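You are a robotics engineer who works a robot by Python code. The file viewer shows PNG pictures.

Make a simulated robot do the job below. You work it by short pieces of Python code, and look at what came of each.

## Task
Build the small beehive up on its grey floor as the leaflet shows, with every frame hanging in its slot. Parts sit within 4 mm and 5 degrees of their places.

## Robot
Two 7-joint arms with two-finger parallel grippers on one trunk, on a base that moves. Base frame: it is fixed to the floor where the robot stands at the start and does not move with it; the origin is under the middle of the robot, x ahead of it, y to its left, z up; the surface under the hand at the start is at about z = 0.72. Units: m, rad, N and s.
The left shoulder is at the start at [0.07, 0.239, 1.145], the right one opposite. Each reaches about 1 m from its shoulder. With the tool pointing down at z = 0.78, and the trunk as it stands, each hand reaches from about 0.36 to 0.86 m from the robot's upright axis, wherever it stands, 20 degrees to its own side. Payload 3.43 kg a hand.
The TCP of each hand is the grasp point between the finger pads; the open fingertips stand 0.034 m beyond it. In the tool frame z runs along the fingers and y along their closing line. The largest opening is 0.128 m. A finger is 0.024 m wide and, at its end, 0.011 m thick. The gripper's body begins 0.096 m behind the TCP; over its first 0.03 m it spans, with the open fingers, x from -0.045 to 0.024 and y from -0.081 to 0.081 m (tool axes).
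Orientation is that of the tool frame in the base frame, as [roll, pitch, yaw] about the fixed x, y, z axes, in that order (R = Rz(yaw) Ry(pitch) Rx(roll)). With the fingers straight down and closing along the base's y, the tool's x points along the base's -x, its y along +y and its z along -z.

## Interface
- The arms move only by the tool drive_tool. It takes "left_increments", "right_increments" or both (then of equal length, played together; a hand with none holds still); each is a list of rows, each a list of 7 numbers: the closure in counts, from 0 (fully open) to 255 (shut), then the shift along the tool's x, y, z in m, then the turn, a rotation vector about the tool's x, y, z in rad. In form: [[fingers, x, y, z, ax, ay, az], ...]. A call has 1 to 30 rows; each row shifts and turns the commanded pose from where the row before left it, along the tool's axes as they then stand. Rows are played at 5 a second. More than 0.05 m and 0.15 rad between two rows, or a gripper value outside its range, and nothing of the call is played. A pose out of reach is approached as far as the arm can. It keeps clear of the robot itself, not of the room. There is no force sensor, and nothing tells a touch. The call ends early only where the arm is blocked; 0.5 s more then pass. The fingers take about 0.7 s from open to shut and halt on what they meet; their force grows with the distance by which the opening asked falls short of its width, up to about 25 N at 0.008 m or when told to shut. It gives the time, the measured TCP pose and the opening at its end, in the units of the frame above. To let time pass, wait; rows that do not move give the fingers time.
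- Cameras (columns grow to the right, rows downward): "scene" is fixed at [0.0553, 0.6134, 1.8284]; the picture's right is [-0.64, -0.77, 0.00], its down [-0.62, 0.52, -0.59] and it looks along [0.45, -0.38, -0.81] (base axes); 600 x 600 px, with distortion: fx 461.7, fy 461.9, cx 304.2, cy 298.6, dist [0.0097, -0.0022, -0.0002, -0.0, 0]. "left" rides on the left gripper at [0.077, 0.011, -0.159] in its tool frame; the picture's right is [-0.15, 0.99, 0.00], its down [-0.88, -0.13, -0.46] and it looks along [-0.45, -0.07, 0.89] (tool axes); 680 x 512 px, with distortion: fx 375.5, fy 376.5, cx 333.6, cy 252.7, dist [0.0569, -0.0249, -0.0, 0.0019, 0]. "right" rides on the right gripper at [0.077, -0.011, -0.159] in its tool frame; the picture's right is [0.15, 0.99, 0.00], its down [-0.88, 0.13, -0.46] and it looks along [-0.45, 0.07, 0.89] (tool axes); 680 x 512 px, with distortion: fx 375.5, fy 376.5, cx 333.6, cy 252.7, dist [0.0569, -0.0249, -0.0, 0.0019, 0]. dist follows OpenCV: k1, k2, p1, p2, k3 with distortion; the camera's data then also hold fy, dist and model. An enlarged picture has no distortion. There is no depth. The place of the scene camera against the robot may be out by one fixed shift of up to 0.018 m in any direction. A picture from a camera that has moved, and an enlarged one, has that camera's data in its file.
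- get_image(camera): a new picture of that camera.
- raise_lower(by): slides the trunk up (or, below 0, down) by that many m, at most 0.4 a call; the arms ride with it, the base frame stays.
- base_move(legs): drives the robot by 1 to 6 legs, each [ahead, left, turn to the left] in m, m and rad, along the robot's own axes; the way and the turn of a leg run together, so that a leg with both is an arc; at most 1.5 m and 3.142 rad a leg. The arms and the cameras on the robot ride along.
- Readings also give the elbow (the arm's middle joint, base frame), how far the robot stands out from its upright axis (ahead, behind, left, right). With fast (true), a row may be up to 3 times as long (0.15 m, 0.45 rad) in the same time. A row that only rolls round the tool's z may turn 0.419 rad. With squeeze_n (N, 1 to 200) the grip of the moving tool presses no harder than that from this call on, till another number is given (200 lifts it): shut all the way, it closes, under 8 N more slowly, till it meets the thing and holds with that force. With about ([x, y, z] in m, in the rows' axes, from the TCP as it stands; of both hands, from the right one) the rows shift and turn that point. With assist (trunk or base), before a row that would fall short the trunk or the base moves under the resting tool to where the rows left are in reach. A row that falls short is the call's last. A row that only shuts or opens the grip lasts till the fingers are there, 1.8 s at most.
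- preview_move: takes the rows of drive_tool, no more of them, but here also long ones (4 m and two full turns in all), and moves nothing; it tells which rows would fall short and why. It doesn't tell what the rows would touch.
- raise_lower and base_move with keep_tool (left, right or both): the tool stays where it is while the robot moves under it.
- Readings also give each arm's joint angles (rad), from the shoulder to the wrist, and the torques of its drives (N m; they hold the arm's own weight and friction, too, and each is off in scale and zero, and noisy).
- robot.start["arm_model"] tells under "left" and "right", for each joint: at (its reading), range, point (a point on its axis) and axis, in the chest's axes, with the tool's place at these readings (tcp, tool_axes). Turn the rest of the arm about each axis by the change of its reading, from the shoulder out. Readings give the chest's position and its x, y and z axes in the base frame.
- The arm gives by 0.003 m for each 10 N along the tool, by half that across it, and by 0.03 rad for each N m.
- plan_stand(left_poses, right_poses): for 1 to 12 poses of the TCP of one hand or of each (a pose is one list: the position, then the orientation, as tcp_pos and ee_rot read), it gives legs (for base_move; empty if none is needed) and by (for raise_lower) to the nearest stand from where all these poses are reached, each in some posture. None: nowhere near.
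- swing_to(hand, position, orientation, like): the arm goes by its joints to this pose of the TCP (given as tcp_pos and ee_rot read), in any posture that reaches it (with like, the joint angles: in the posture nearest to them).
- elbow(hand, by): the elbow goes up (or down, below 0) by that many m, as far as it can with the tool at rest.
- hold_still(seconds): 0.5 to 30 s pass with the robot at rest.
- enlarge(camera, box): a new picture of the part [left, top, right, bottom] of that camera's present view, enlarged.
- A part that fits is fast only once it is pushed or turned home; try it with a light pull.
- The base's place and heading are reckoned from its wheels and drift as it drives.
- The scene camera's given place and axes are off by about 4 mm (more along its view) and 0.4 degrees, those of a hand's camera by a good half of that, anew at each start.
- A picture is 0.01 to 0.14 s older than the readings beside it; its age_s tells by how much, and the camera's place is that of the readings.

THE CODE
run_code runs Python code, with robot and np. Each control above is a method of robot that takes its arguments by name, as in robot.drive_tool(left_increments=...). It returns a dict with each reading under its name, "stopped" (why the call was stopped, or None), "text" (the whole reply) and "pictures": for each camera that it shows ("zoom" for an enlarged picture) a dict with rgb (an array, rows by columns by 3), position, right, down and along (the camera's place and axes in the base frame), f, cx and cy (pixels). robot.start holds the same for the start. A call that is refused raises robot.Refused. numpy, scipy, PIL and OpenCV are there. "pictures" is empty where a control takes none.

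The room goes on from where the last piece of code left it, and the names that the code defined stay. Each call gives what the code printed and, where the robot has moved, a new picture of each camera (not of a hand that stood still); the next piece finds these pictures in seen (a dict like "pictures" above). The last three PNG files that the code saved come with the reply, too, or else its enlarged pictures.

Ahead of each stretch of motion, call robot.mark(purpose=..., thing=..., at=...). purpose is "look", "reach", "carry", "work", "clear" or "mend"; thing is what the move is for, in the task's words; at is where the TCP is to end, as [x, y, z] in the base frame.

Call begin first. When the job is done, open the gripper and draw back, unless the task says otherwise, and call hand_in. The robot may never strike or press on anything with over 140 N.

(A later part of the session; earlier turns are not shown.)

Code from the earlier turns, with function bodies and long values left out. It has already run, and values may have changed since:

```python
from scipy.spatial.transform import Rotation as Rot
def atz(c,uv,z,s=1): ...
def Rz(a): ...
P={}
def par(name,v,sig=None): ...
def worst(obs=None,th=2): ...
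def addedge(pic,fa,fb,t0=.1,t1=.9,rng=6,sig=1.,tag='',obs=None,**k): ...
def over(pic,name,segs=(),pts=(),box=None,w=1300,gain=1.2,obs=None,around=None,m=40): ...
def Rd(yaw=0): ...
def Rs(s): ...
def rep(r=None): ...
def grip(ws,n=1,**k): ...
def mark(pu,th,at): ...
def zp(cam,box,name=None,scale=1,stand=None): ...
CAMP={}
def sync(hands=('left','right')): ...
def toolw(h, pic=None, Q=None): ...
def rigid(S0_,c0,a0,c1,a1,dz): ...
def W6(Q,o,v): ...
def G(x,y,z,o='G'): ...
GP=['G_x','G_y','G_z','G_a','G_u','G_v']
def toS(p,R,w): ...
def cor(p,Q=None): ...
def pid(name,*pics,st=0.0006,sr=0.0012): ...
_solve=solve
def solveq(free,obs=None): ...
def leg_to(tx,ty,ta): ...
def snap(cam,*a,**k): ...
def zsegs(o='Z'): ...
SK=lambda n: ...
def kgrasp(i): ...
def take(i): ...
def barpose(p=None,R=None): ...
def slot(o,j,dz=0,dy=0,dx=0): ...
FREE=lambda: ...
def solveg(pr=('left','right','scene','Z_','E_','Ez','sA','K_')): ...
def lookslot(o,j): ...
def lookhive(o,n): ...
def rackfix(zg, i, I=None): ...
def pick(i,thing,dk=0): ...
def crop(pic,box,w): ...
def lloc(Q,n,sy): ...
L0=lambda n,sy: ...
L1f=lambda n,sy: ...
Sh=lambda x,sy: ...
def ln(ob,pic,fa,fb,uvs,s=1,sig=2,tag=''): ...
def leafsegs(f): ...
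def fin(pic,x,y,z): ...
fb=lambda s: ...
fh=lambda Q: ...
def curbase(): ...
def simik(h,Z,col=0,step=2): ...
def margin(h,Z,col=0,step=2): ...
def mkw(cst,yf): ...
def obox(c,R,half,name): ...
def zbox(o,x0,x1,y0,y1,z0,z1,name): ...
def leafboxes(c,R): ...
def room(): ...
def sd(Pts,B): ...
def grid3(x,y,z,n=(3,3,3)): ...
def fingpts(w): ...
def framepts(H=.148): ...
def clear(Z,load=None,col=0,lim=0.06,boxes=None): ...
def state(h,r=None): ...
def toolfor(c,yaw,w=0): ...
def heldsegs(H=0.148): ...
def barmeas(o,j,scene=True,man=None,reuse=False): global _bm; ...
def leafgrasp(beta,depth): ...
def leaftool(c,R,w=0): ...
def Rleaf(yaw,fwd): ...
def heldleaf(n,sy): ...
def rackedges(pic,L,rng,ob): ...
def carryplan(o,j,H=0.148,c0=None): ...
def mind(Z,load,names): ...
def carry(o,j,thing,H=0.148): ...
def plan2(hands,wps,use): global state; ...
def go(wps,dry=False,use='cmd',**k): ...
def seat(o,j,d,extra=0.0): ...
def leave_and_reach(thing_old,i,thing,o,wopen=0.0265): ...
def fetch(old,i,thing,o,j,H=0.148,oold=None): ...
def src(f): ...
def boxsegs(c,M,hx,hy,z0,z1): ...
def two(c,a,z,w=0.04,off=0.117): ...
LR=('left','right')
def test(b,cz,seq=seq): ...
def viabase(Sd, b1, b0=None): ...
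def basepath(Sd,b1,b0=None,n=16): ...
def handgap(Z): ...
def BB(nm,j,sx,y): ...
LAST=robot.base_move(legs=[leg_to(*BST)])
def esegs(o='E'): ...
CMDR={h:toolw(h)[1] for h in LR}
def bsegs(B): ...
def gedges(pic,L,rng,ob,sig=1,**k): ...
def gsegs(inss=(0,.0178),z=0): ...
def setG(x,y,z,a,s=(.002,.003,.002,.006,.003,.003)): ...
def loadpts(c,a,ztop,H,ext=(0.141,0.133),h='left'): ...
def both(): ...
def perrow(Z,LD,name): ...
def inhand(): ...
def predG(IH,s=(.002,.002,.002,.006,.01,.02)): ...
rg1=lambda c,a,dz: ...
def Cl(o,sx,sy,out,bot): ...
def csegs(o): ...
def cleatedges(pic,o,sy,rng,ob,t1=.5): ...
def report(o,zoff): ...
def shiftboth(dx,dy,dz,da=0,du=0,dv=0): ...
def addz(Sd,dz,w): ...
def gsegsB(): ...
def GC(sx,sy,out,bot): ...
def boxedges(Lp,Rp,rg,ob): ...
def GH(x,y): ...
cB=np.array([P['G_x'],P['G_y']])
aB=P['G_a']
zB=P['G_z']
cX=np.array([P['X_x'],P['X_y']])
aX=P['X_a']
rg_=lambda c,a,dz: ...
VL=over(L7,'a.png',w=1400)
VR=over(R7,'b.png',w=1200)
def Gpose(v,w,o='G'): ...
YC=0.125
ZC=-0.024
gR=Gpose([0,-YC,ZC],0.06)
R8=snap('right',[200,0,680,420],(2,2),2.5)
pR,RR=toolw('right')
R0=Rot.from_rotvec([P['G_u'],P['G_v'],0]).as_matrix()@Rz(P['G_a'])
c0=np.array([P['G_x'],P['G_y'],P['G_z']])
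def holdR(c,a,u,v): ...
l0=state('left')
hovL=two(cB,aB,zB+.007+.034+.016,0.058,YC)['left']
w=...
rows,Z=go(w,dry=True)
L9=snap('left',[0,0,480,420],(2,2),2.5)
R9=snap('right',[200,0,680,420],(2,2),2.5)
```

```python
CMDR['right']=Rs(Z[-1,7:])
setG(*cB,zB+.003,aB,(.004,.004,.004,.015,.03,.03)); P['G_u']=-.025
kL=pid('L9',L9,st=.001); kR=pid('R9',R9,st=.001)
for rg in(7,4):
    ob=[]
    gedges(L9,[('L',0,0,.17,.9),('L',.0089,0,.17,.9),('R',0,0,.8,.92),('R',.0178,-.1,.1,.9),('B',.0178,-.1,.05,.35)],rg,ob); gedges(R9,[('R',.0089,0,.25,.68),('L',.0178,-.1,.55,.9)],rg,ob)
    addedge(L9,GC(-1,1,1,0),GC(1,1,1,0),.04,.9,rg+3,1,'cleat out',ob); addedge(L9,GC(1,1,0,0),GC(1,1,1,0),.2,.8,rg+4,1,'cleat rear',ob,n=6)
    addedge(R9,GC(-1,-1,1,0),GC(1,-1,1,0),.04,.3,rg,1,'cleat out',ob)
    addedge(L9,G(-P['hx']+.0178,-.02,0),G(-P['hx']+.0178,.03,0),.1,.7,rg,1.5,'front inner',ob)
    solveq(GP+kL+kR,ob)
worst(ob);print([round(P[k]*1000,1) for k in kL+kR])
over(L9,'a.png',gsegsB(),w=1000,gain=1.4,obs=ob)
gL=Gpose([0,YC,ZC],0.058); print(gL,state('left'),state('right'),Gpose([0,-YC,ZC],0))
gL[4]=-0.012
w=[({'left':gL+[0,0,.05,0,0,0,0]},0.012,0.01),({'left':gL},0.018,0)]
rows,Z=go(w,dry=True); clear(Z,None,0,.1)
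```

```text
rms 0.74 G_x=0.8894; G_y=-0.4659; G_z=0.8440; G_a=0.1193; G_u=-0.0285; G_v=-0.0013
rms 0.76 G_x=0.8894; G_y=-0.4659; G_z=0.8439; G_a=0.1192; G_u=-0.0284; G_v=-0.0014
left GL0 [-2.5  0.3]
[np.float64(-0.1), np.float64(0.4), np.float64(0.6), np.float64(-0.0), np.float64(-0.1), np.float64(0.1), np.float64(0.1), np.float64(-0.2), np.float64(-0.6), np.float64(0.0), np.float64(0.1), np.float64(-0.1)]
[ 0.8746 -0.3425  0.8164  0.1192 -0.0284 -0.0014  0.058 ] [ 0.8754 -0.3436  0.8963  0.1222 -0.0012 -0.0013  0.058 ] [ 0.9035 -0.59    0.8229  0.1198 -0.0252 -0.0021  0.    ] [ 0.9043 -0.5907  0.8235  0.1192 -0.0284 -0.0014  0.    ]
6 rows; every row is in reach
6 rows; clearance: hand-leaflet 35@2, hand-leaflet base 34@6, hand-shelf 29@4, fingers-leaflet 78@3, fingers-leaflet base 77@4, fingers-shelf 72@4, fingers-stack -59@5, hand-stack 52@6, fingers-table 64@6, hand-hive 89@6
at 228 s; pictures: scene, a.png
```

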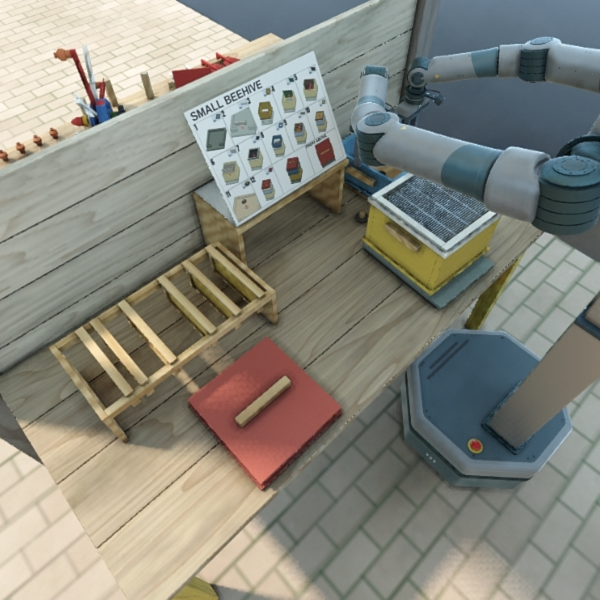

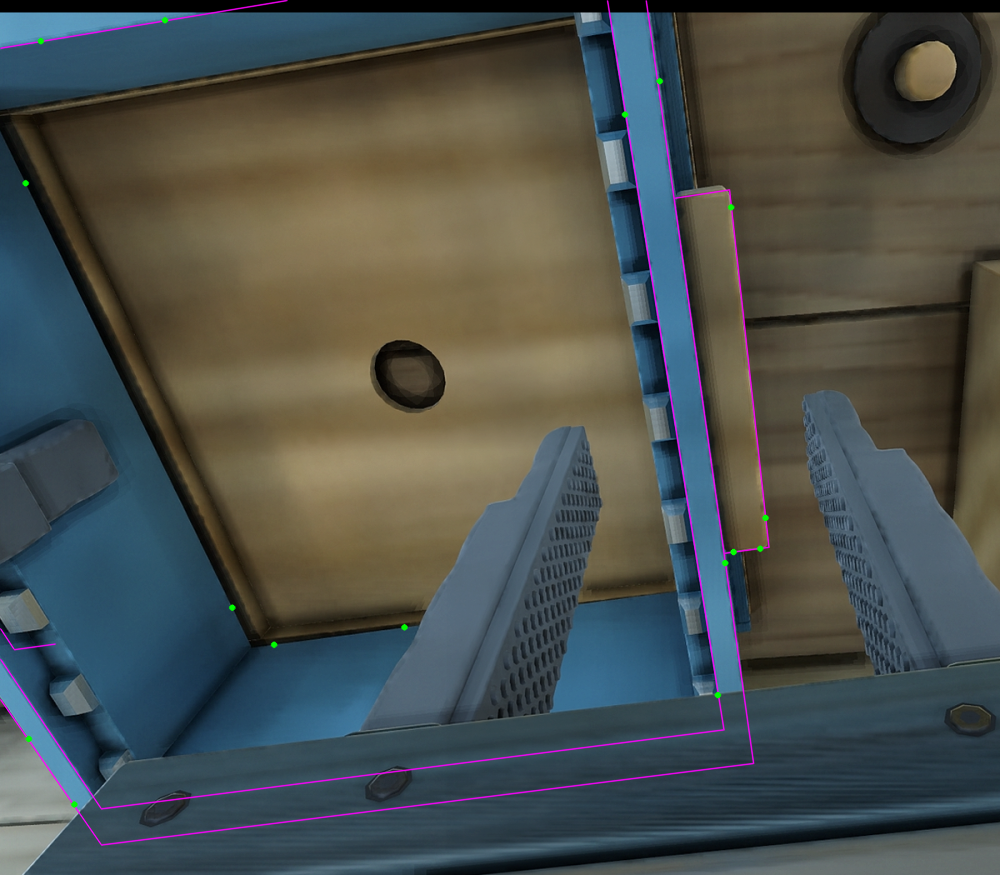

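```python
mark('reach','blue box',gL); go(w); grip({'left':0}); sync()
assert 0.031<LAST['left_grip_width']<0.037
CMDR['left']=Rs(Z[-1])
print([LAST[h+'_joint torques'] for h in LR]); print(state('left'),state('right'))
sb=both(); t={h:sb[h].copy() for h in LR}
t['left'][2]+=0.030; t['right'][2]+=0.0215; t['left'][4:6]=0; t['right'][4:6]=0; t['left'][3]=t['right'][3]=0.1205
mark('carry','blue box',[cX[0],cX[1]+YC,1.019]); go([(t,0.008,0)])
print([LAST[h+'_joint torques'] for h in LR]); print(state('left'),state('right'))
L10=snap('left',[0,0,480,420],(2,2),2.5); R10=snap('right',[200,0,680,420],(2,2),2.5)
def fromhands():
    pl,pr=toolw('left')[0],toolw('right')[0]; c=(pl+pr)/2; dv=pl-pr
    setG(c[0],c[1],c[2]-ZC,np.arctan2(-dv[0],dv[1]),(.003,.002,.004,.012,.02,.02)); P['G_u']=dv[2]/.25
fromhands(); over(L10,'a.png',gsegsB(),w=1000,gain=1.4);over(R10,'b.png',gsegsB(),w=1000)
```

```text
6 rows left err [-0.8  1.4  0.   3.3 -0.8  1.3] w 0.057
{'left': 0.0341}
[[31.71, -1.86, 6.05, 0.86, -0.23, -0.52, 0.11], [34.69, 4.99, 10.97, 0.94, 0.11, -0.01, 0.13]]
[ 0.8739 -0.3418  0.8167  0.1207 -0.02   -0.0055  0.    ] [ 0.9032 -0.5891  0.8217  0.1202 -0.021  -0.0067  0.    ]
4 rows left err [-0.2  0.2 -1.7 -4.4 -2.9 -1.5] w 0.0337
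4 rows right err [-0.3 -0.6  3.5 -2.9 -4.6 -2.9] w 0.0338
[[34.05, 0.76, 6.78, 1.26, -0.5, -0.9, 0.23], [33.62, 6.36, 9.71, 0.7, -0.48, 0.45, 0.01]]
[ 0.8737 -0.3416  0.845   0.1161 -0.0029 -0.0015  0.    ] [ 0.9029 -0.5897  0.8467  0.1176 -0.0046 -0.0029  0.    ]
at 232 s; pictures: scene, right, left, a.png, b.png
```

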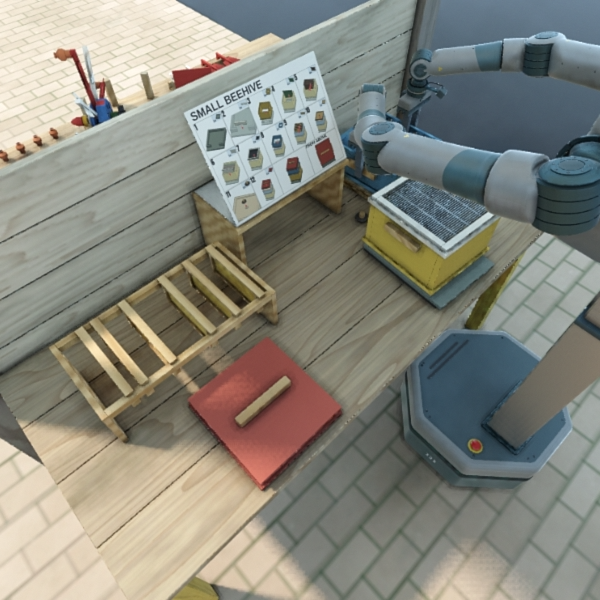

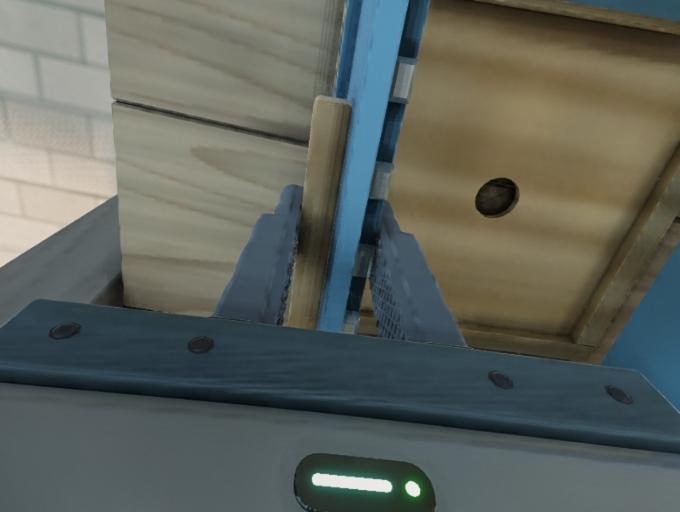

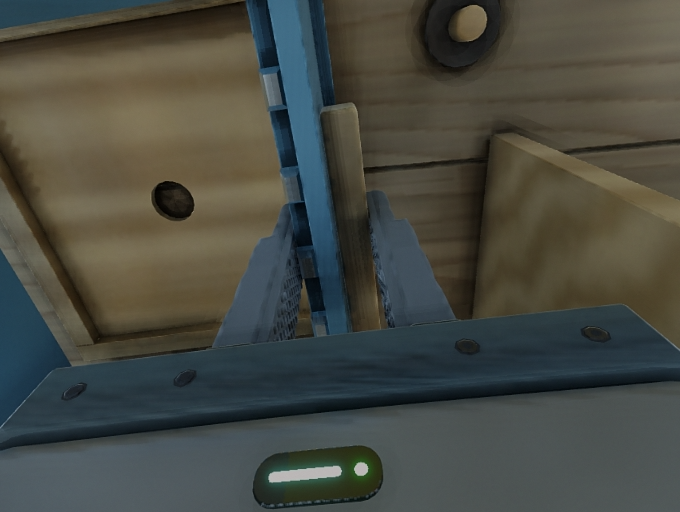

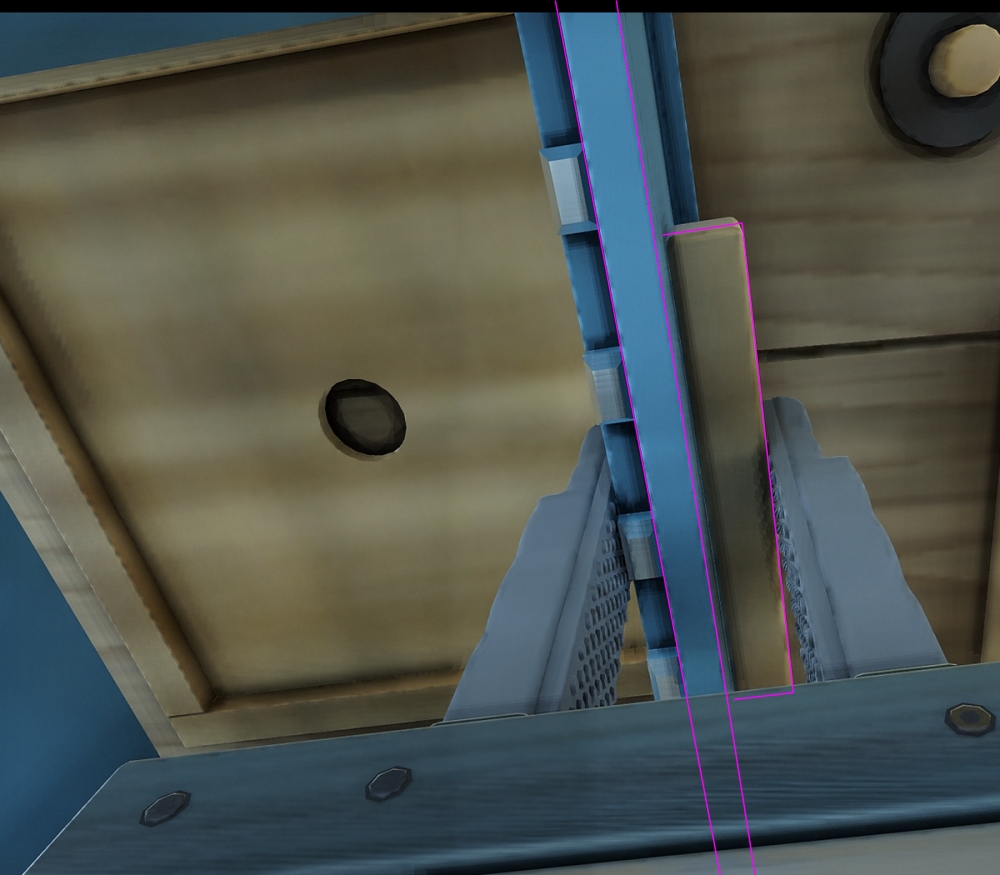

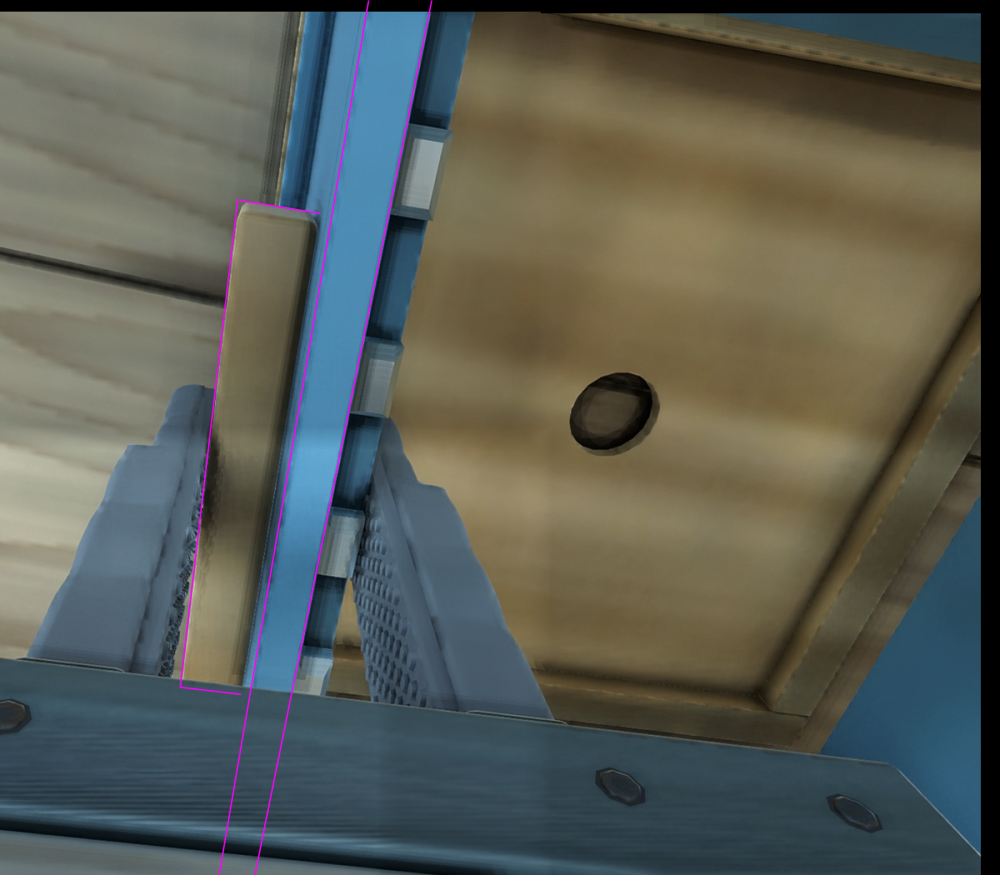

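```python
test((.1492,-.3529,.032),1.405,[two(cB,aB,.97,0,YC),two(cB,aB,1.065,0,YC),two(np.array([.69,-.44]),.06,1.07,0,YC),two(cX,0,1.06,0,YC),two(cX,0,1.019,0,YC)])
LAST=robot.raise_lower(by=0.12); sync(); rep()
fromhands(); over(CAMP['left'],'a.png',gsegsB(),w=800,gain=1.4);over(CAMP['right'],'b.png',gsegsB(),w=800)
```

```text
(0.1492, -0.3529, 0.032)
   1.405
   left mg [0.39 0.38 0.22 0.14 0.18] err [0. 0. 0. 0. 0.] elz 1.22
   right mg [0.3  0.36 0.45 0.21 0.25] err [0. 0. 0. 0. 0.] elz 1.24
left [ 0.8757 -0.3403  0.9661  0.1154 -0.0154 -0.002 ] w 0.0342 q [ 1.26  0.04 -1.54  0.87  1.32 -1.37  0.94] el [ 0.62 -0.11  1.27]
right [ 0.9029 -0.5893  0.9656  0.1174 -0.0269 -0.0039] w 0.0338 q [ 1.28  0.46 -1.57  1.03 -1.76  1.33 -2.63] el [ 0.61 -0.74  1.29]
t 234.1 base [0.1492, -0.3529, 0.032] chest [0.1551, -0.3489, 1.4088] stopped None
at 234 s; pictures: scene, right, left, a.png, b.png
```

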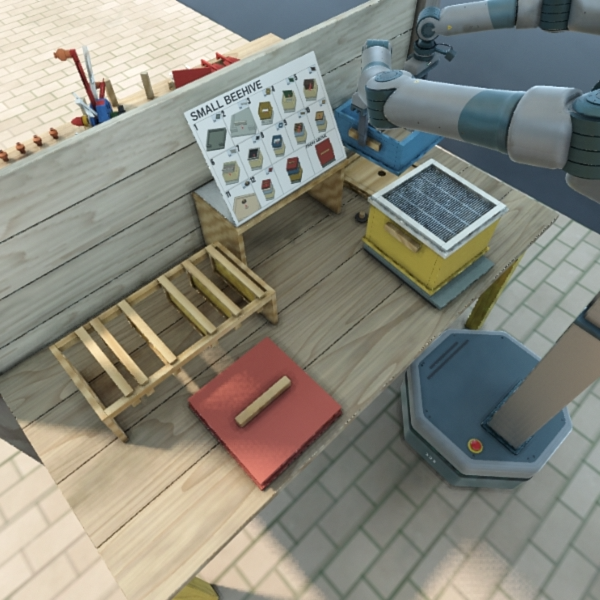

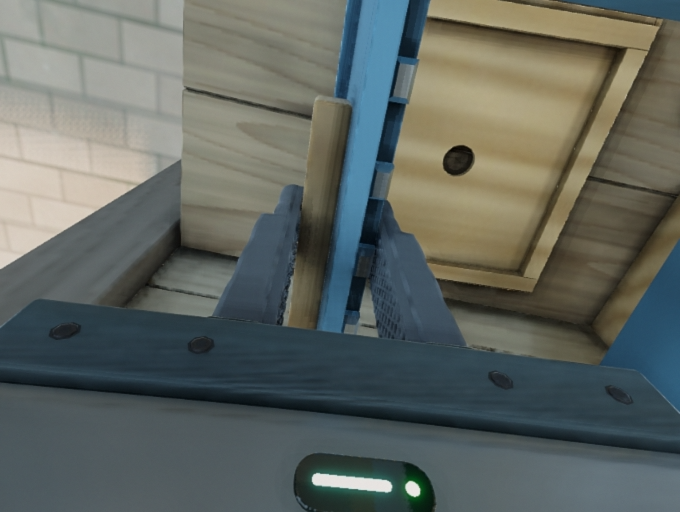

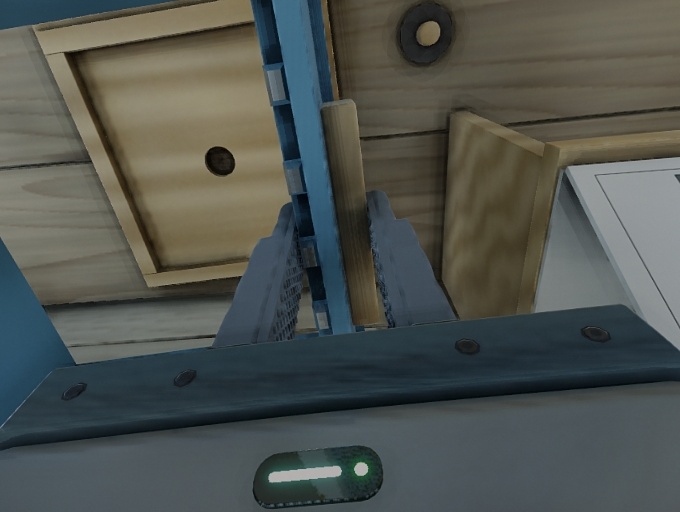

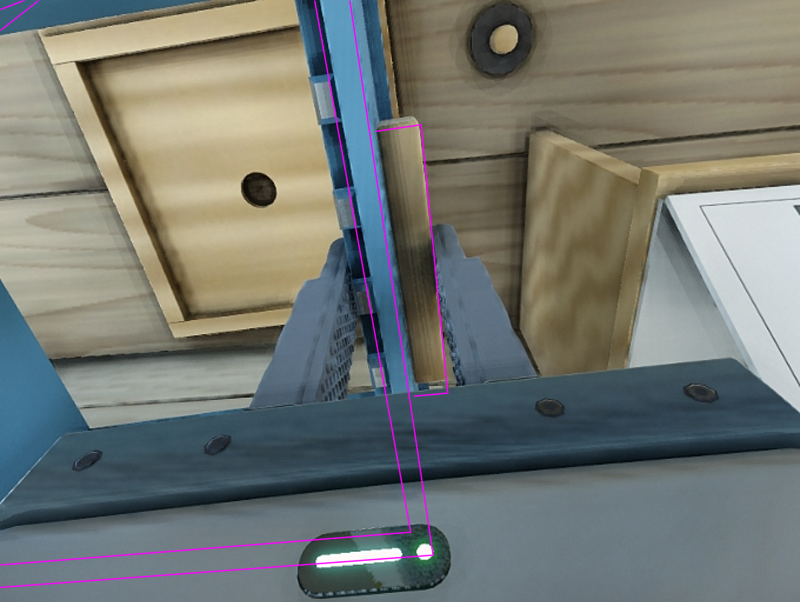

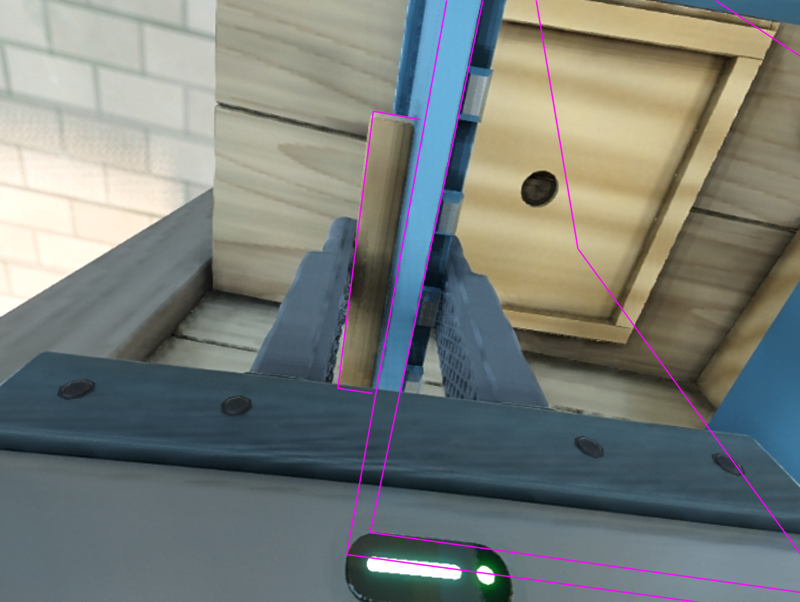

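```python
L11=snap('left',[0,0,480,420],(2,2),2.5); R11=snap('right',[200,0,680,420],(2,2),2.5)
print([LAST[h+'_joint torques'] for h in LR]); print(LAST['text'][:300])
fromhands(); P['G_u']=-.025; P['G_z']-=.003
over(L11,'a.png',gsegsB()[-6:]+gsegs((.0178,),-.1),w=1000,gain=1.4);over(R11,'b.png',gsegsB()[-6:]+gsegs((.0178,),-.1),w=1000)
z=zp('scene',[310,70,460,220],'c.png',1.6)
```

```text
[[30.93, 0.45, 6.03, -0.07, -0.61, -0.88, 0.17], [36.3, 6.06, 11.69, 1.51, 0.25, 0.19, 0.06]]
t: 234.1
left_tcp_pos: [0.8738, -0.3313, 0.9657]
left_ee_rot: [-3.124, 0.0, -3.019]
left_grip_width: 0.0342
left_joint angles: [1.258, 0.042, -1.539, 0.873, 1.323, -1.368, 0.939]
left_joint torques: [30.93, 0.45, 6.03, -0.07, -0.61, -0.88, 0.17]
left_elbow: [0.6192, -0.1094, 1.2731]
right_tcp_pos: [
at 234 s; pictures: a.png, b.png, c.png
```

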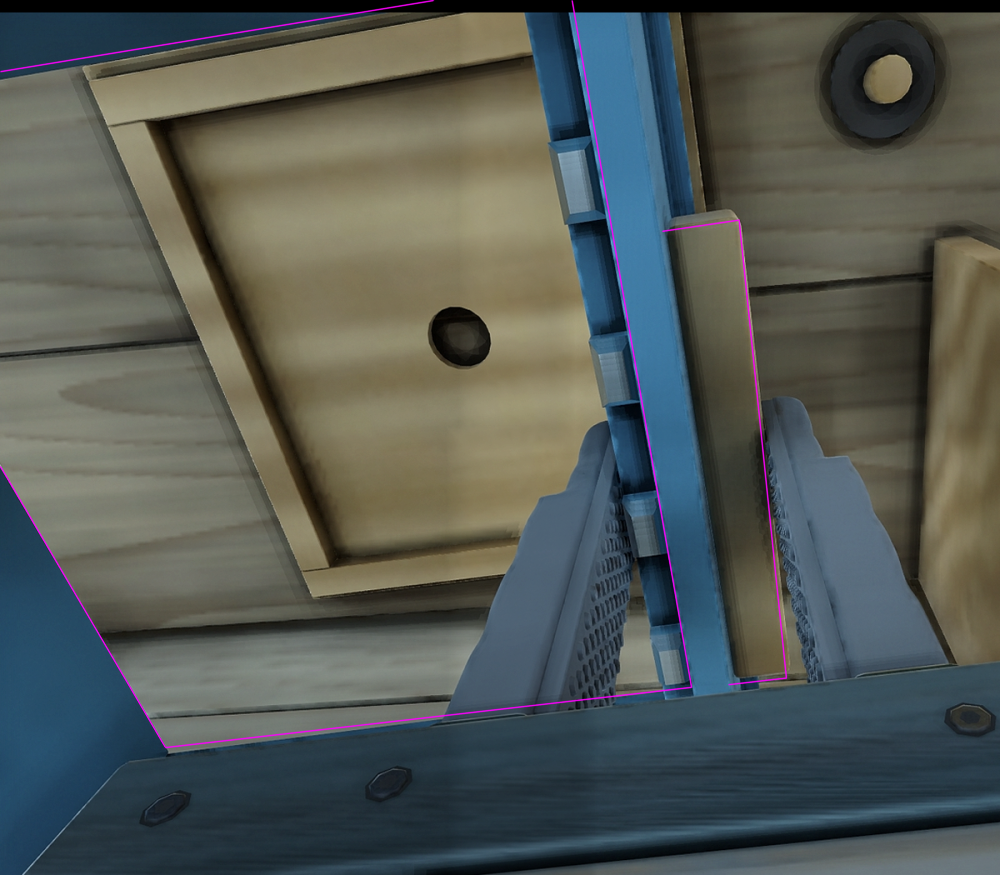

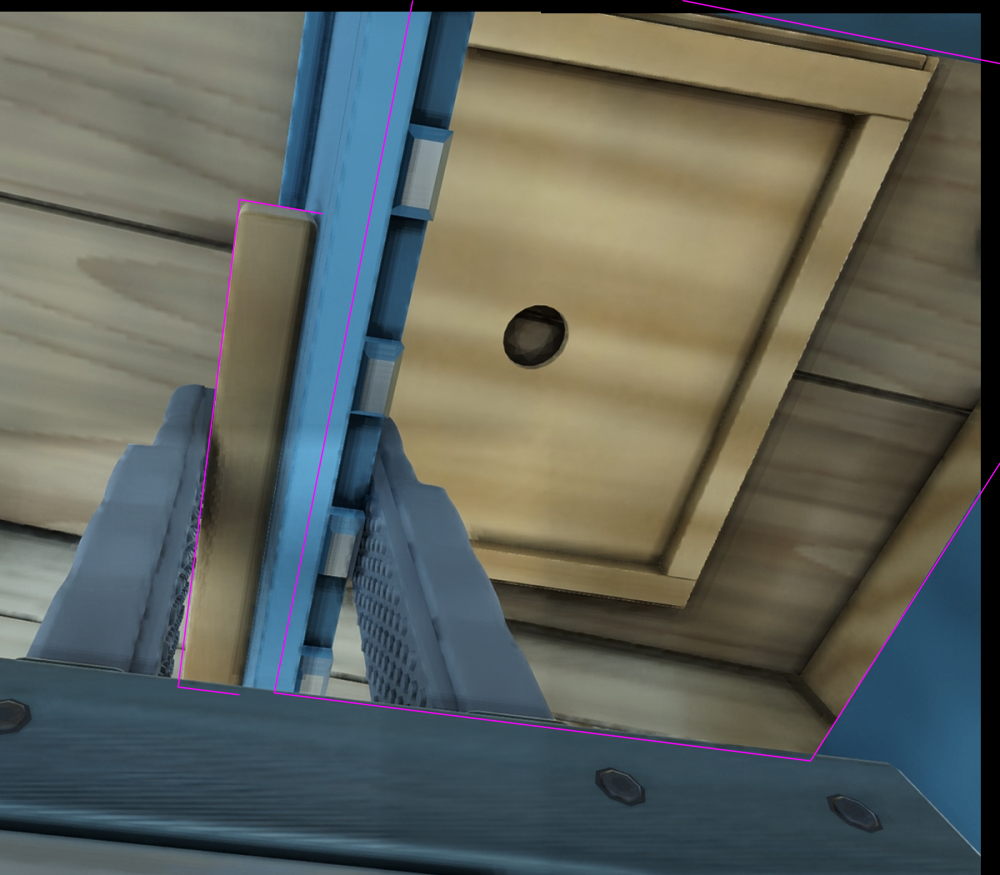

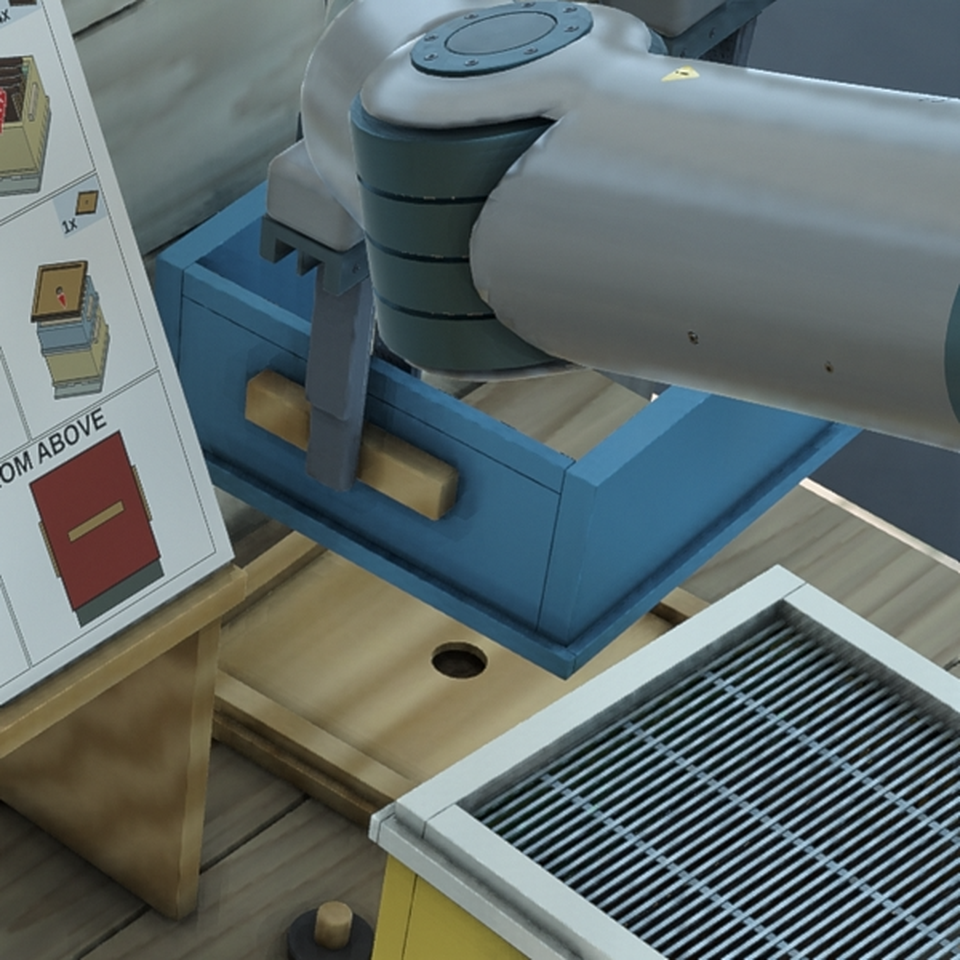

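```python
def cleatdepth():
    # how deep each hand holds: fit the cleat top in each hand's own picture
    out={}
    for h,sy in(('left',1),('right',-1)):
        pic=snap(h,[220,0,460,345],(1,2),3); p,R=toolw(h,pic); M=R@Rd(0).T
        par('q_x',0,.003);par('q_y',0,.002);par('q_z',0,.01);par('q_v',0,.01)
        F=lambda x,y,z:(lambda Q:p+M@(Rot.from_rotvec([0,Q['q_v'],0]).as_matrix()@np.array([x,sy*(y-YC),z-ZC])+[Q['q_x'],Q['q_y'],Q['q_z']]))
        P['q_z']=DEP.get(h,0)
        for rg in(9,4):
            ob=[]; hy=P['hy']
            addedge(pic,F(-.134,hy-.0089,0),F(.134,hy-.0089,0),.25,.66,rg,1,'rim in',ob); addedge(pic,F(-.06,hy+.016,-.029),F(.06,hy+.016,-.029),.05,.3,rg,1,'cleat',ob)
            addedge(pic,F(-.06,hy+.016,-.029),F(.06,hy+.016,-.029),.8,.93,rg,1,'cleat',ob)
            addedge(pic,F(-.134,hy-.0178,-.013),F(.134,hy-.0178,-.013),.23,.31,rg,1,'ledge',ob,n=6)
            _solve(['q_x','q_y','q_z','q_v'],ob,verbose=False)
        out[h]=round(P['q_z']*1000,1); DEP[h]=P['q_z']
    return out
DEP={'left':-.005}; print('slip before',cleatdepth())
Lref,Rref=CAMP['left'],CAMP['right']
fromhands(); cN=np.array([P['G_x'],P['G_y']]); aN=P['G_a']; zN=P['G_z']-.0035
S2b=both(); rg2=lambda c,a,z:rigid(S2b,cN,aN,np.array(c),a,z-zN)
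ZUP=P['X_z']+0.1+0.05
w=[(rg2(cN-[.012,0],aN,ZUP),0.018,0)]
rows,Z=go(w,dry=True); LD=np.r_[loadpts(cN,aN,zN,0.111),loadpts(cN,aN,zN-.029,0.02,(.06,.142))]; STACKTOP=0.741; clear(Z,LD,0,.1)
mark('carry','blue box',[cX[0],cX[1]+YC,1.019]); go(w); print([LAST[h+'_joint torques'] for h in LR]); print('slip after',cleatdepth())
```

```text
slip before {'left': np.float64(-10.3), 'right': np.float64(-0.7)}
7 rows; every row is in reach
7 rows; clearance: hand-leaflet 33@0, fingers-leaflet 95@4, fingers-leaflet base 95@1, fingers-shelf 90@0, load-leaflet base 98@0, load-hive 42@4, load-shelf 92@0, load-wall 22@0, load-leaflet 97@7
7 rows left err [ -0.6   0.5  -0.2  -5.1 -14.7  -1.5] w 0.0342
7 rows right err [ -0.5  -0.5  -0.   -2.8 -27.6  -3.2] w 0.0338
[[31.26, 1.06, 6.99, -0.36, -0.68, -1.18, 0.07], [36.14, 5.61, 13.19, 0.76, 0.01, 0.31, 0.04]]
slip after {'left': np.float64(-10.1), 'right': np.float64(-0.8)}
at 236 s; pictures: scene, right, left, 780_zoom.png, 781_zoom.png, 782_zoom.png
```

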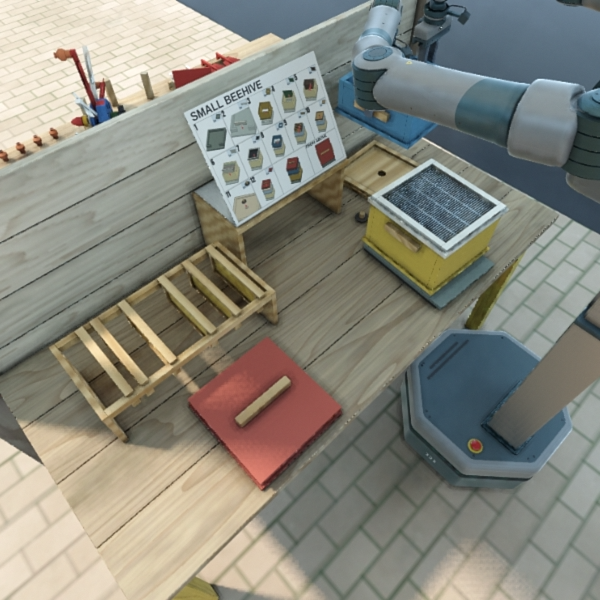

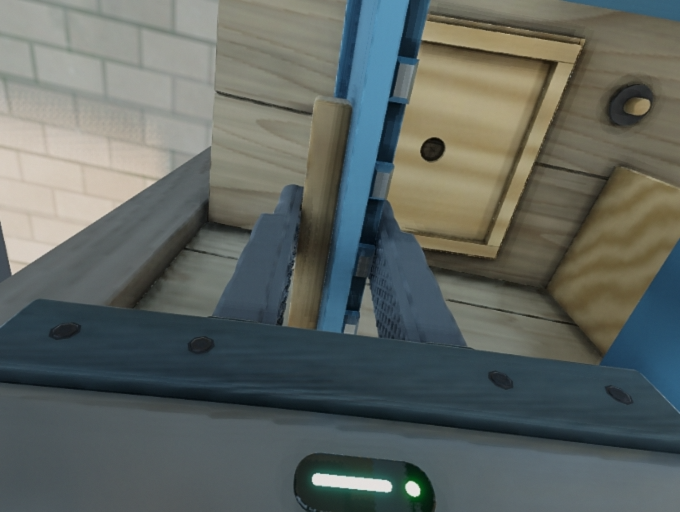

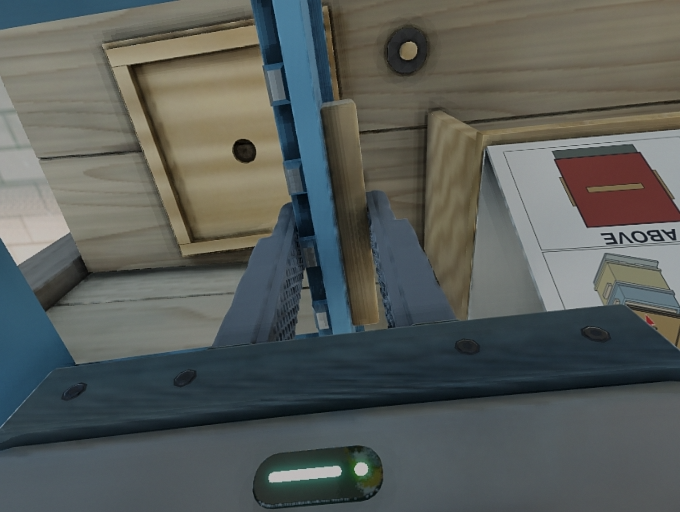

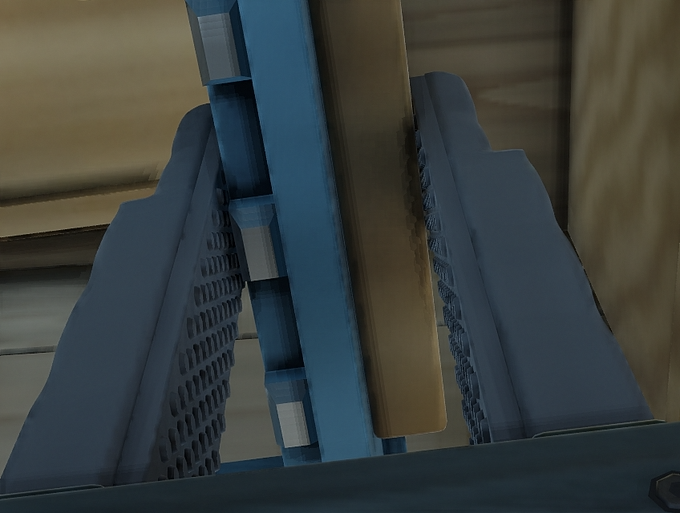

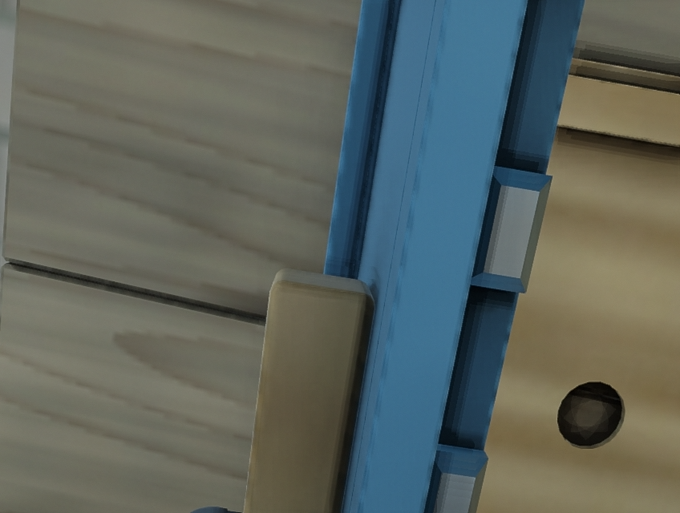

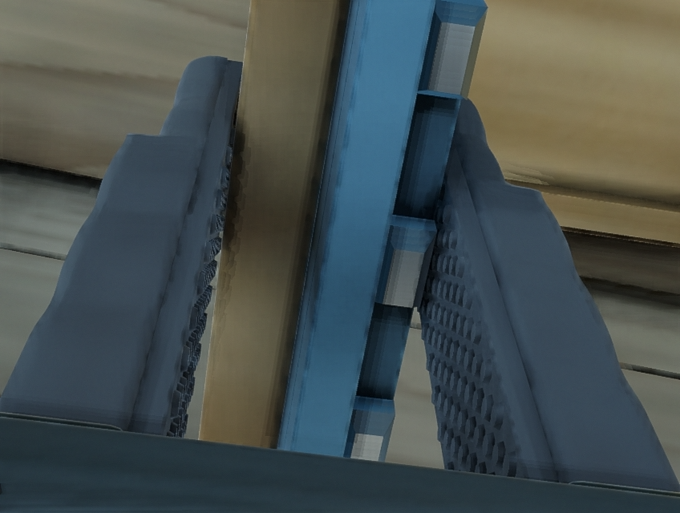

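```python
fromhands(); cN=np.array([P['G_x'],P['G_y']]); aN=P['G_a']; zN=P['G_z']-.0008
S3b=both()
def rg3(c,a,z,lv):
    o=rigid(S3b,cN,aN,np.array(c),a,z-zN); o['left'][2]+=lv*0.009; return o
ZT=P['X_z']+0.1
w=[(rg3([0.69,-0.44],.06,zN,0),0.026,0.08),(rg3(cX,aX,ZT+.044,1),0.026,0.015),(rg3(cX,aX,ZT+.021,1),0.012,0)]
rows,Z=go(w,dry=True); LD=np.r_[loadpts(cN,aN,zN,0.117),loadpts(cN,aN,zN-.029,0.03,(.06,.142))]; clear(Z,LD,0,.1); print(perrow(Z,LD,'hive'))
assert mind(Z,LD,('leaflet','leaflet base','shelf'))>0.03
go(w); print([LAST[h+'_joint torques'] for h in LR]); print('slip',cleatdepth()); print(state('left'),state('right'))
SC8=snap('scene',[340,100,530,290],(2,2),6); L12=snap('left',[0,0,480,420],(2,2),2.5); R12=snap('right',[200,0,680,420],(2,2),2.5)
def fromhands2():
    fromhands(); pl,pr=toolw('left')[0][2]+DEP['left'],toolw('right')[0][2]+DEP['right']
    par('G_z',(pl+pr)/2-ZC,.003); par('G_u',(pl-pr)/.25,.02)
fromhands2(); report('X',.1)
sg=gsegsB()[-6:]+gsegs((.0178,),-.1)+esegs('X')[4:]
over(L12,'a.png',sg,w=1000,gain=1.4);over(R12,'b.png',sg,w=1000);over(SC8,'c.png',gsegsB()+gsegs((-.0067,),-.107)+esegs('X'),w=1100,gain=1)
```

```text
18 rows; every row is in reach
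18 rows; clearance: hand-leaflet 73@0, fingers-leaflet 98@0, load-leaflet 69@8, load-hive 10@18, load-wall 35@0, load-shelf 67@9, load-leaflet base 71@8, fingers-hive 73@18
[51. 42. 35. 35. 35. 35. 34. 34. 34. 34. 34. 34. 34. 34. 33. 33. 30. 20. 10.]
18 rows left err [-1.6 -1.   2.1  6.3 -3.6  1.5] w 0.0336
18 rows right err [-0.5  0.6  6.5  3.8 -1.9  3.8] w 0.0338
[[19.37, 4.29, 6.53, 2.52, 0.11, -1.86, 0.11], [21.85, 5.22, 8.93, 3.82, 0.24, 1.14, 0.0]]
slip {'left': np.float64(-8.5), 'right': np.float64(-0.8)}
[ 0.5433 -0.1681  1.0521  0.013  -0.0089  0.0005  0.    ] [ 0.5439 -0.418   1.0471  0.0116 -0.0115  0.002   0.    ]
offset mm [-1.1 -0.2 26. ] yaw,u,v mrad [  4.5 -10.9   0. ]
at 240 s; pictures: scene, right, left, a.png, b.png, c.png
```

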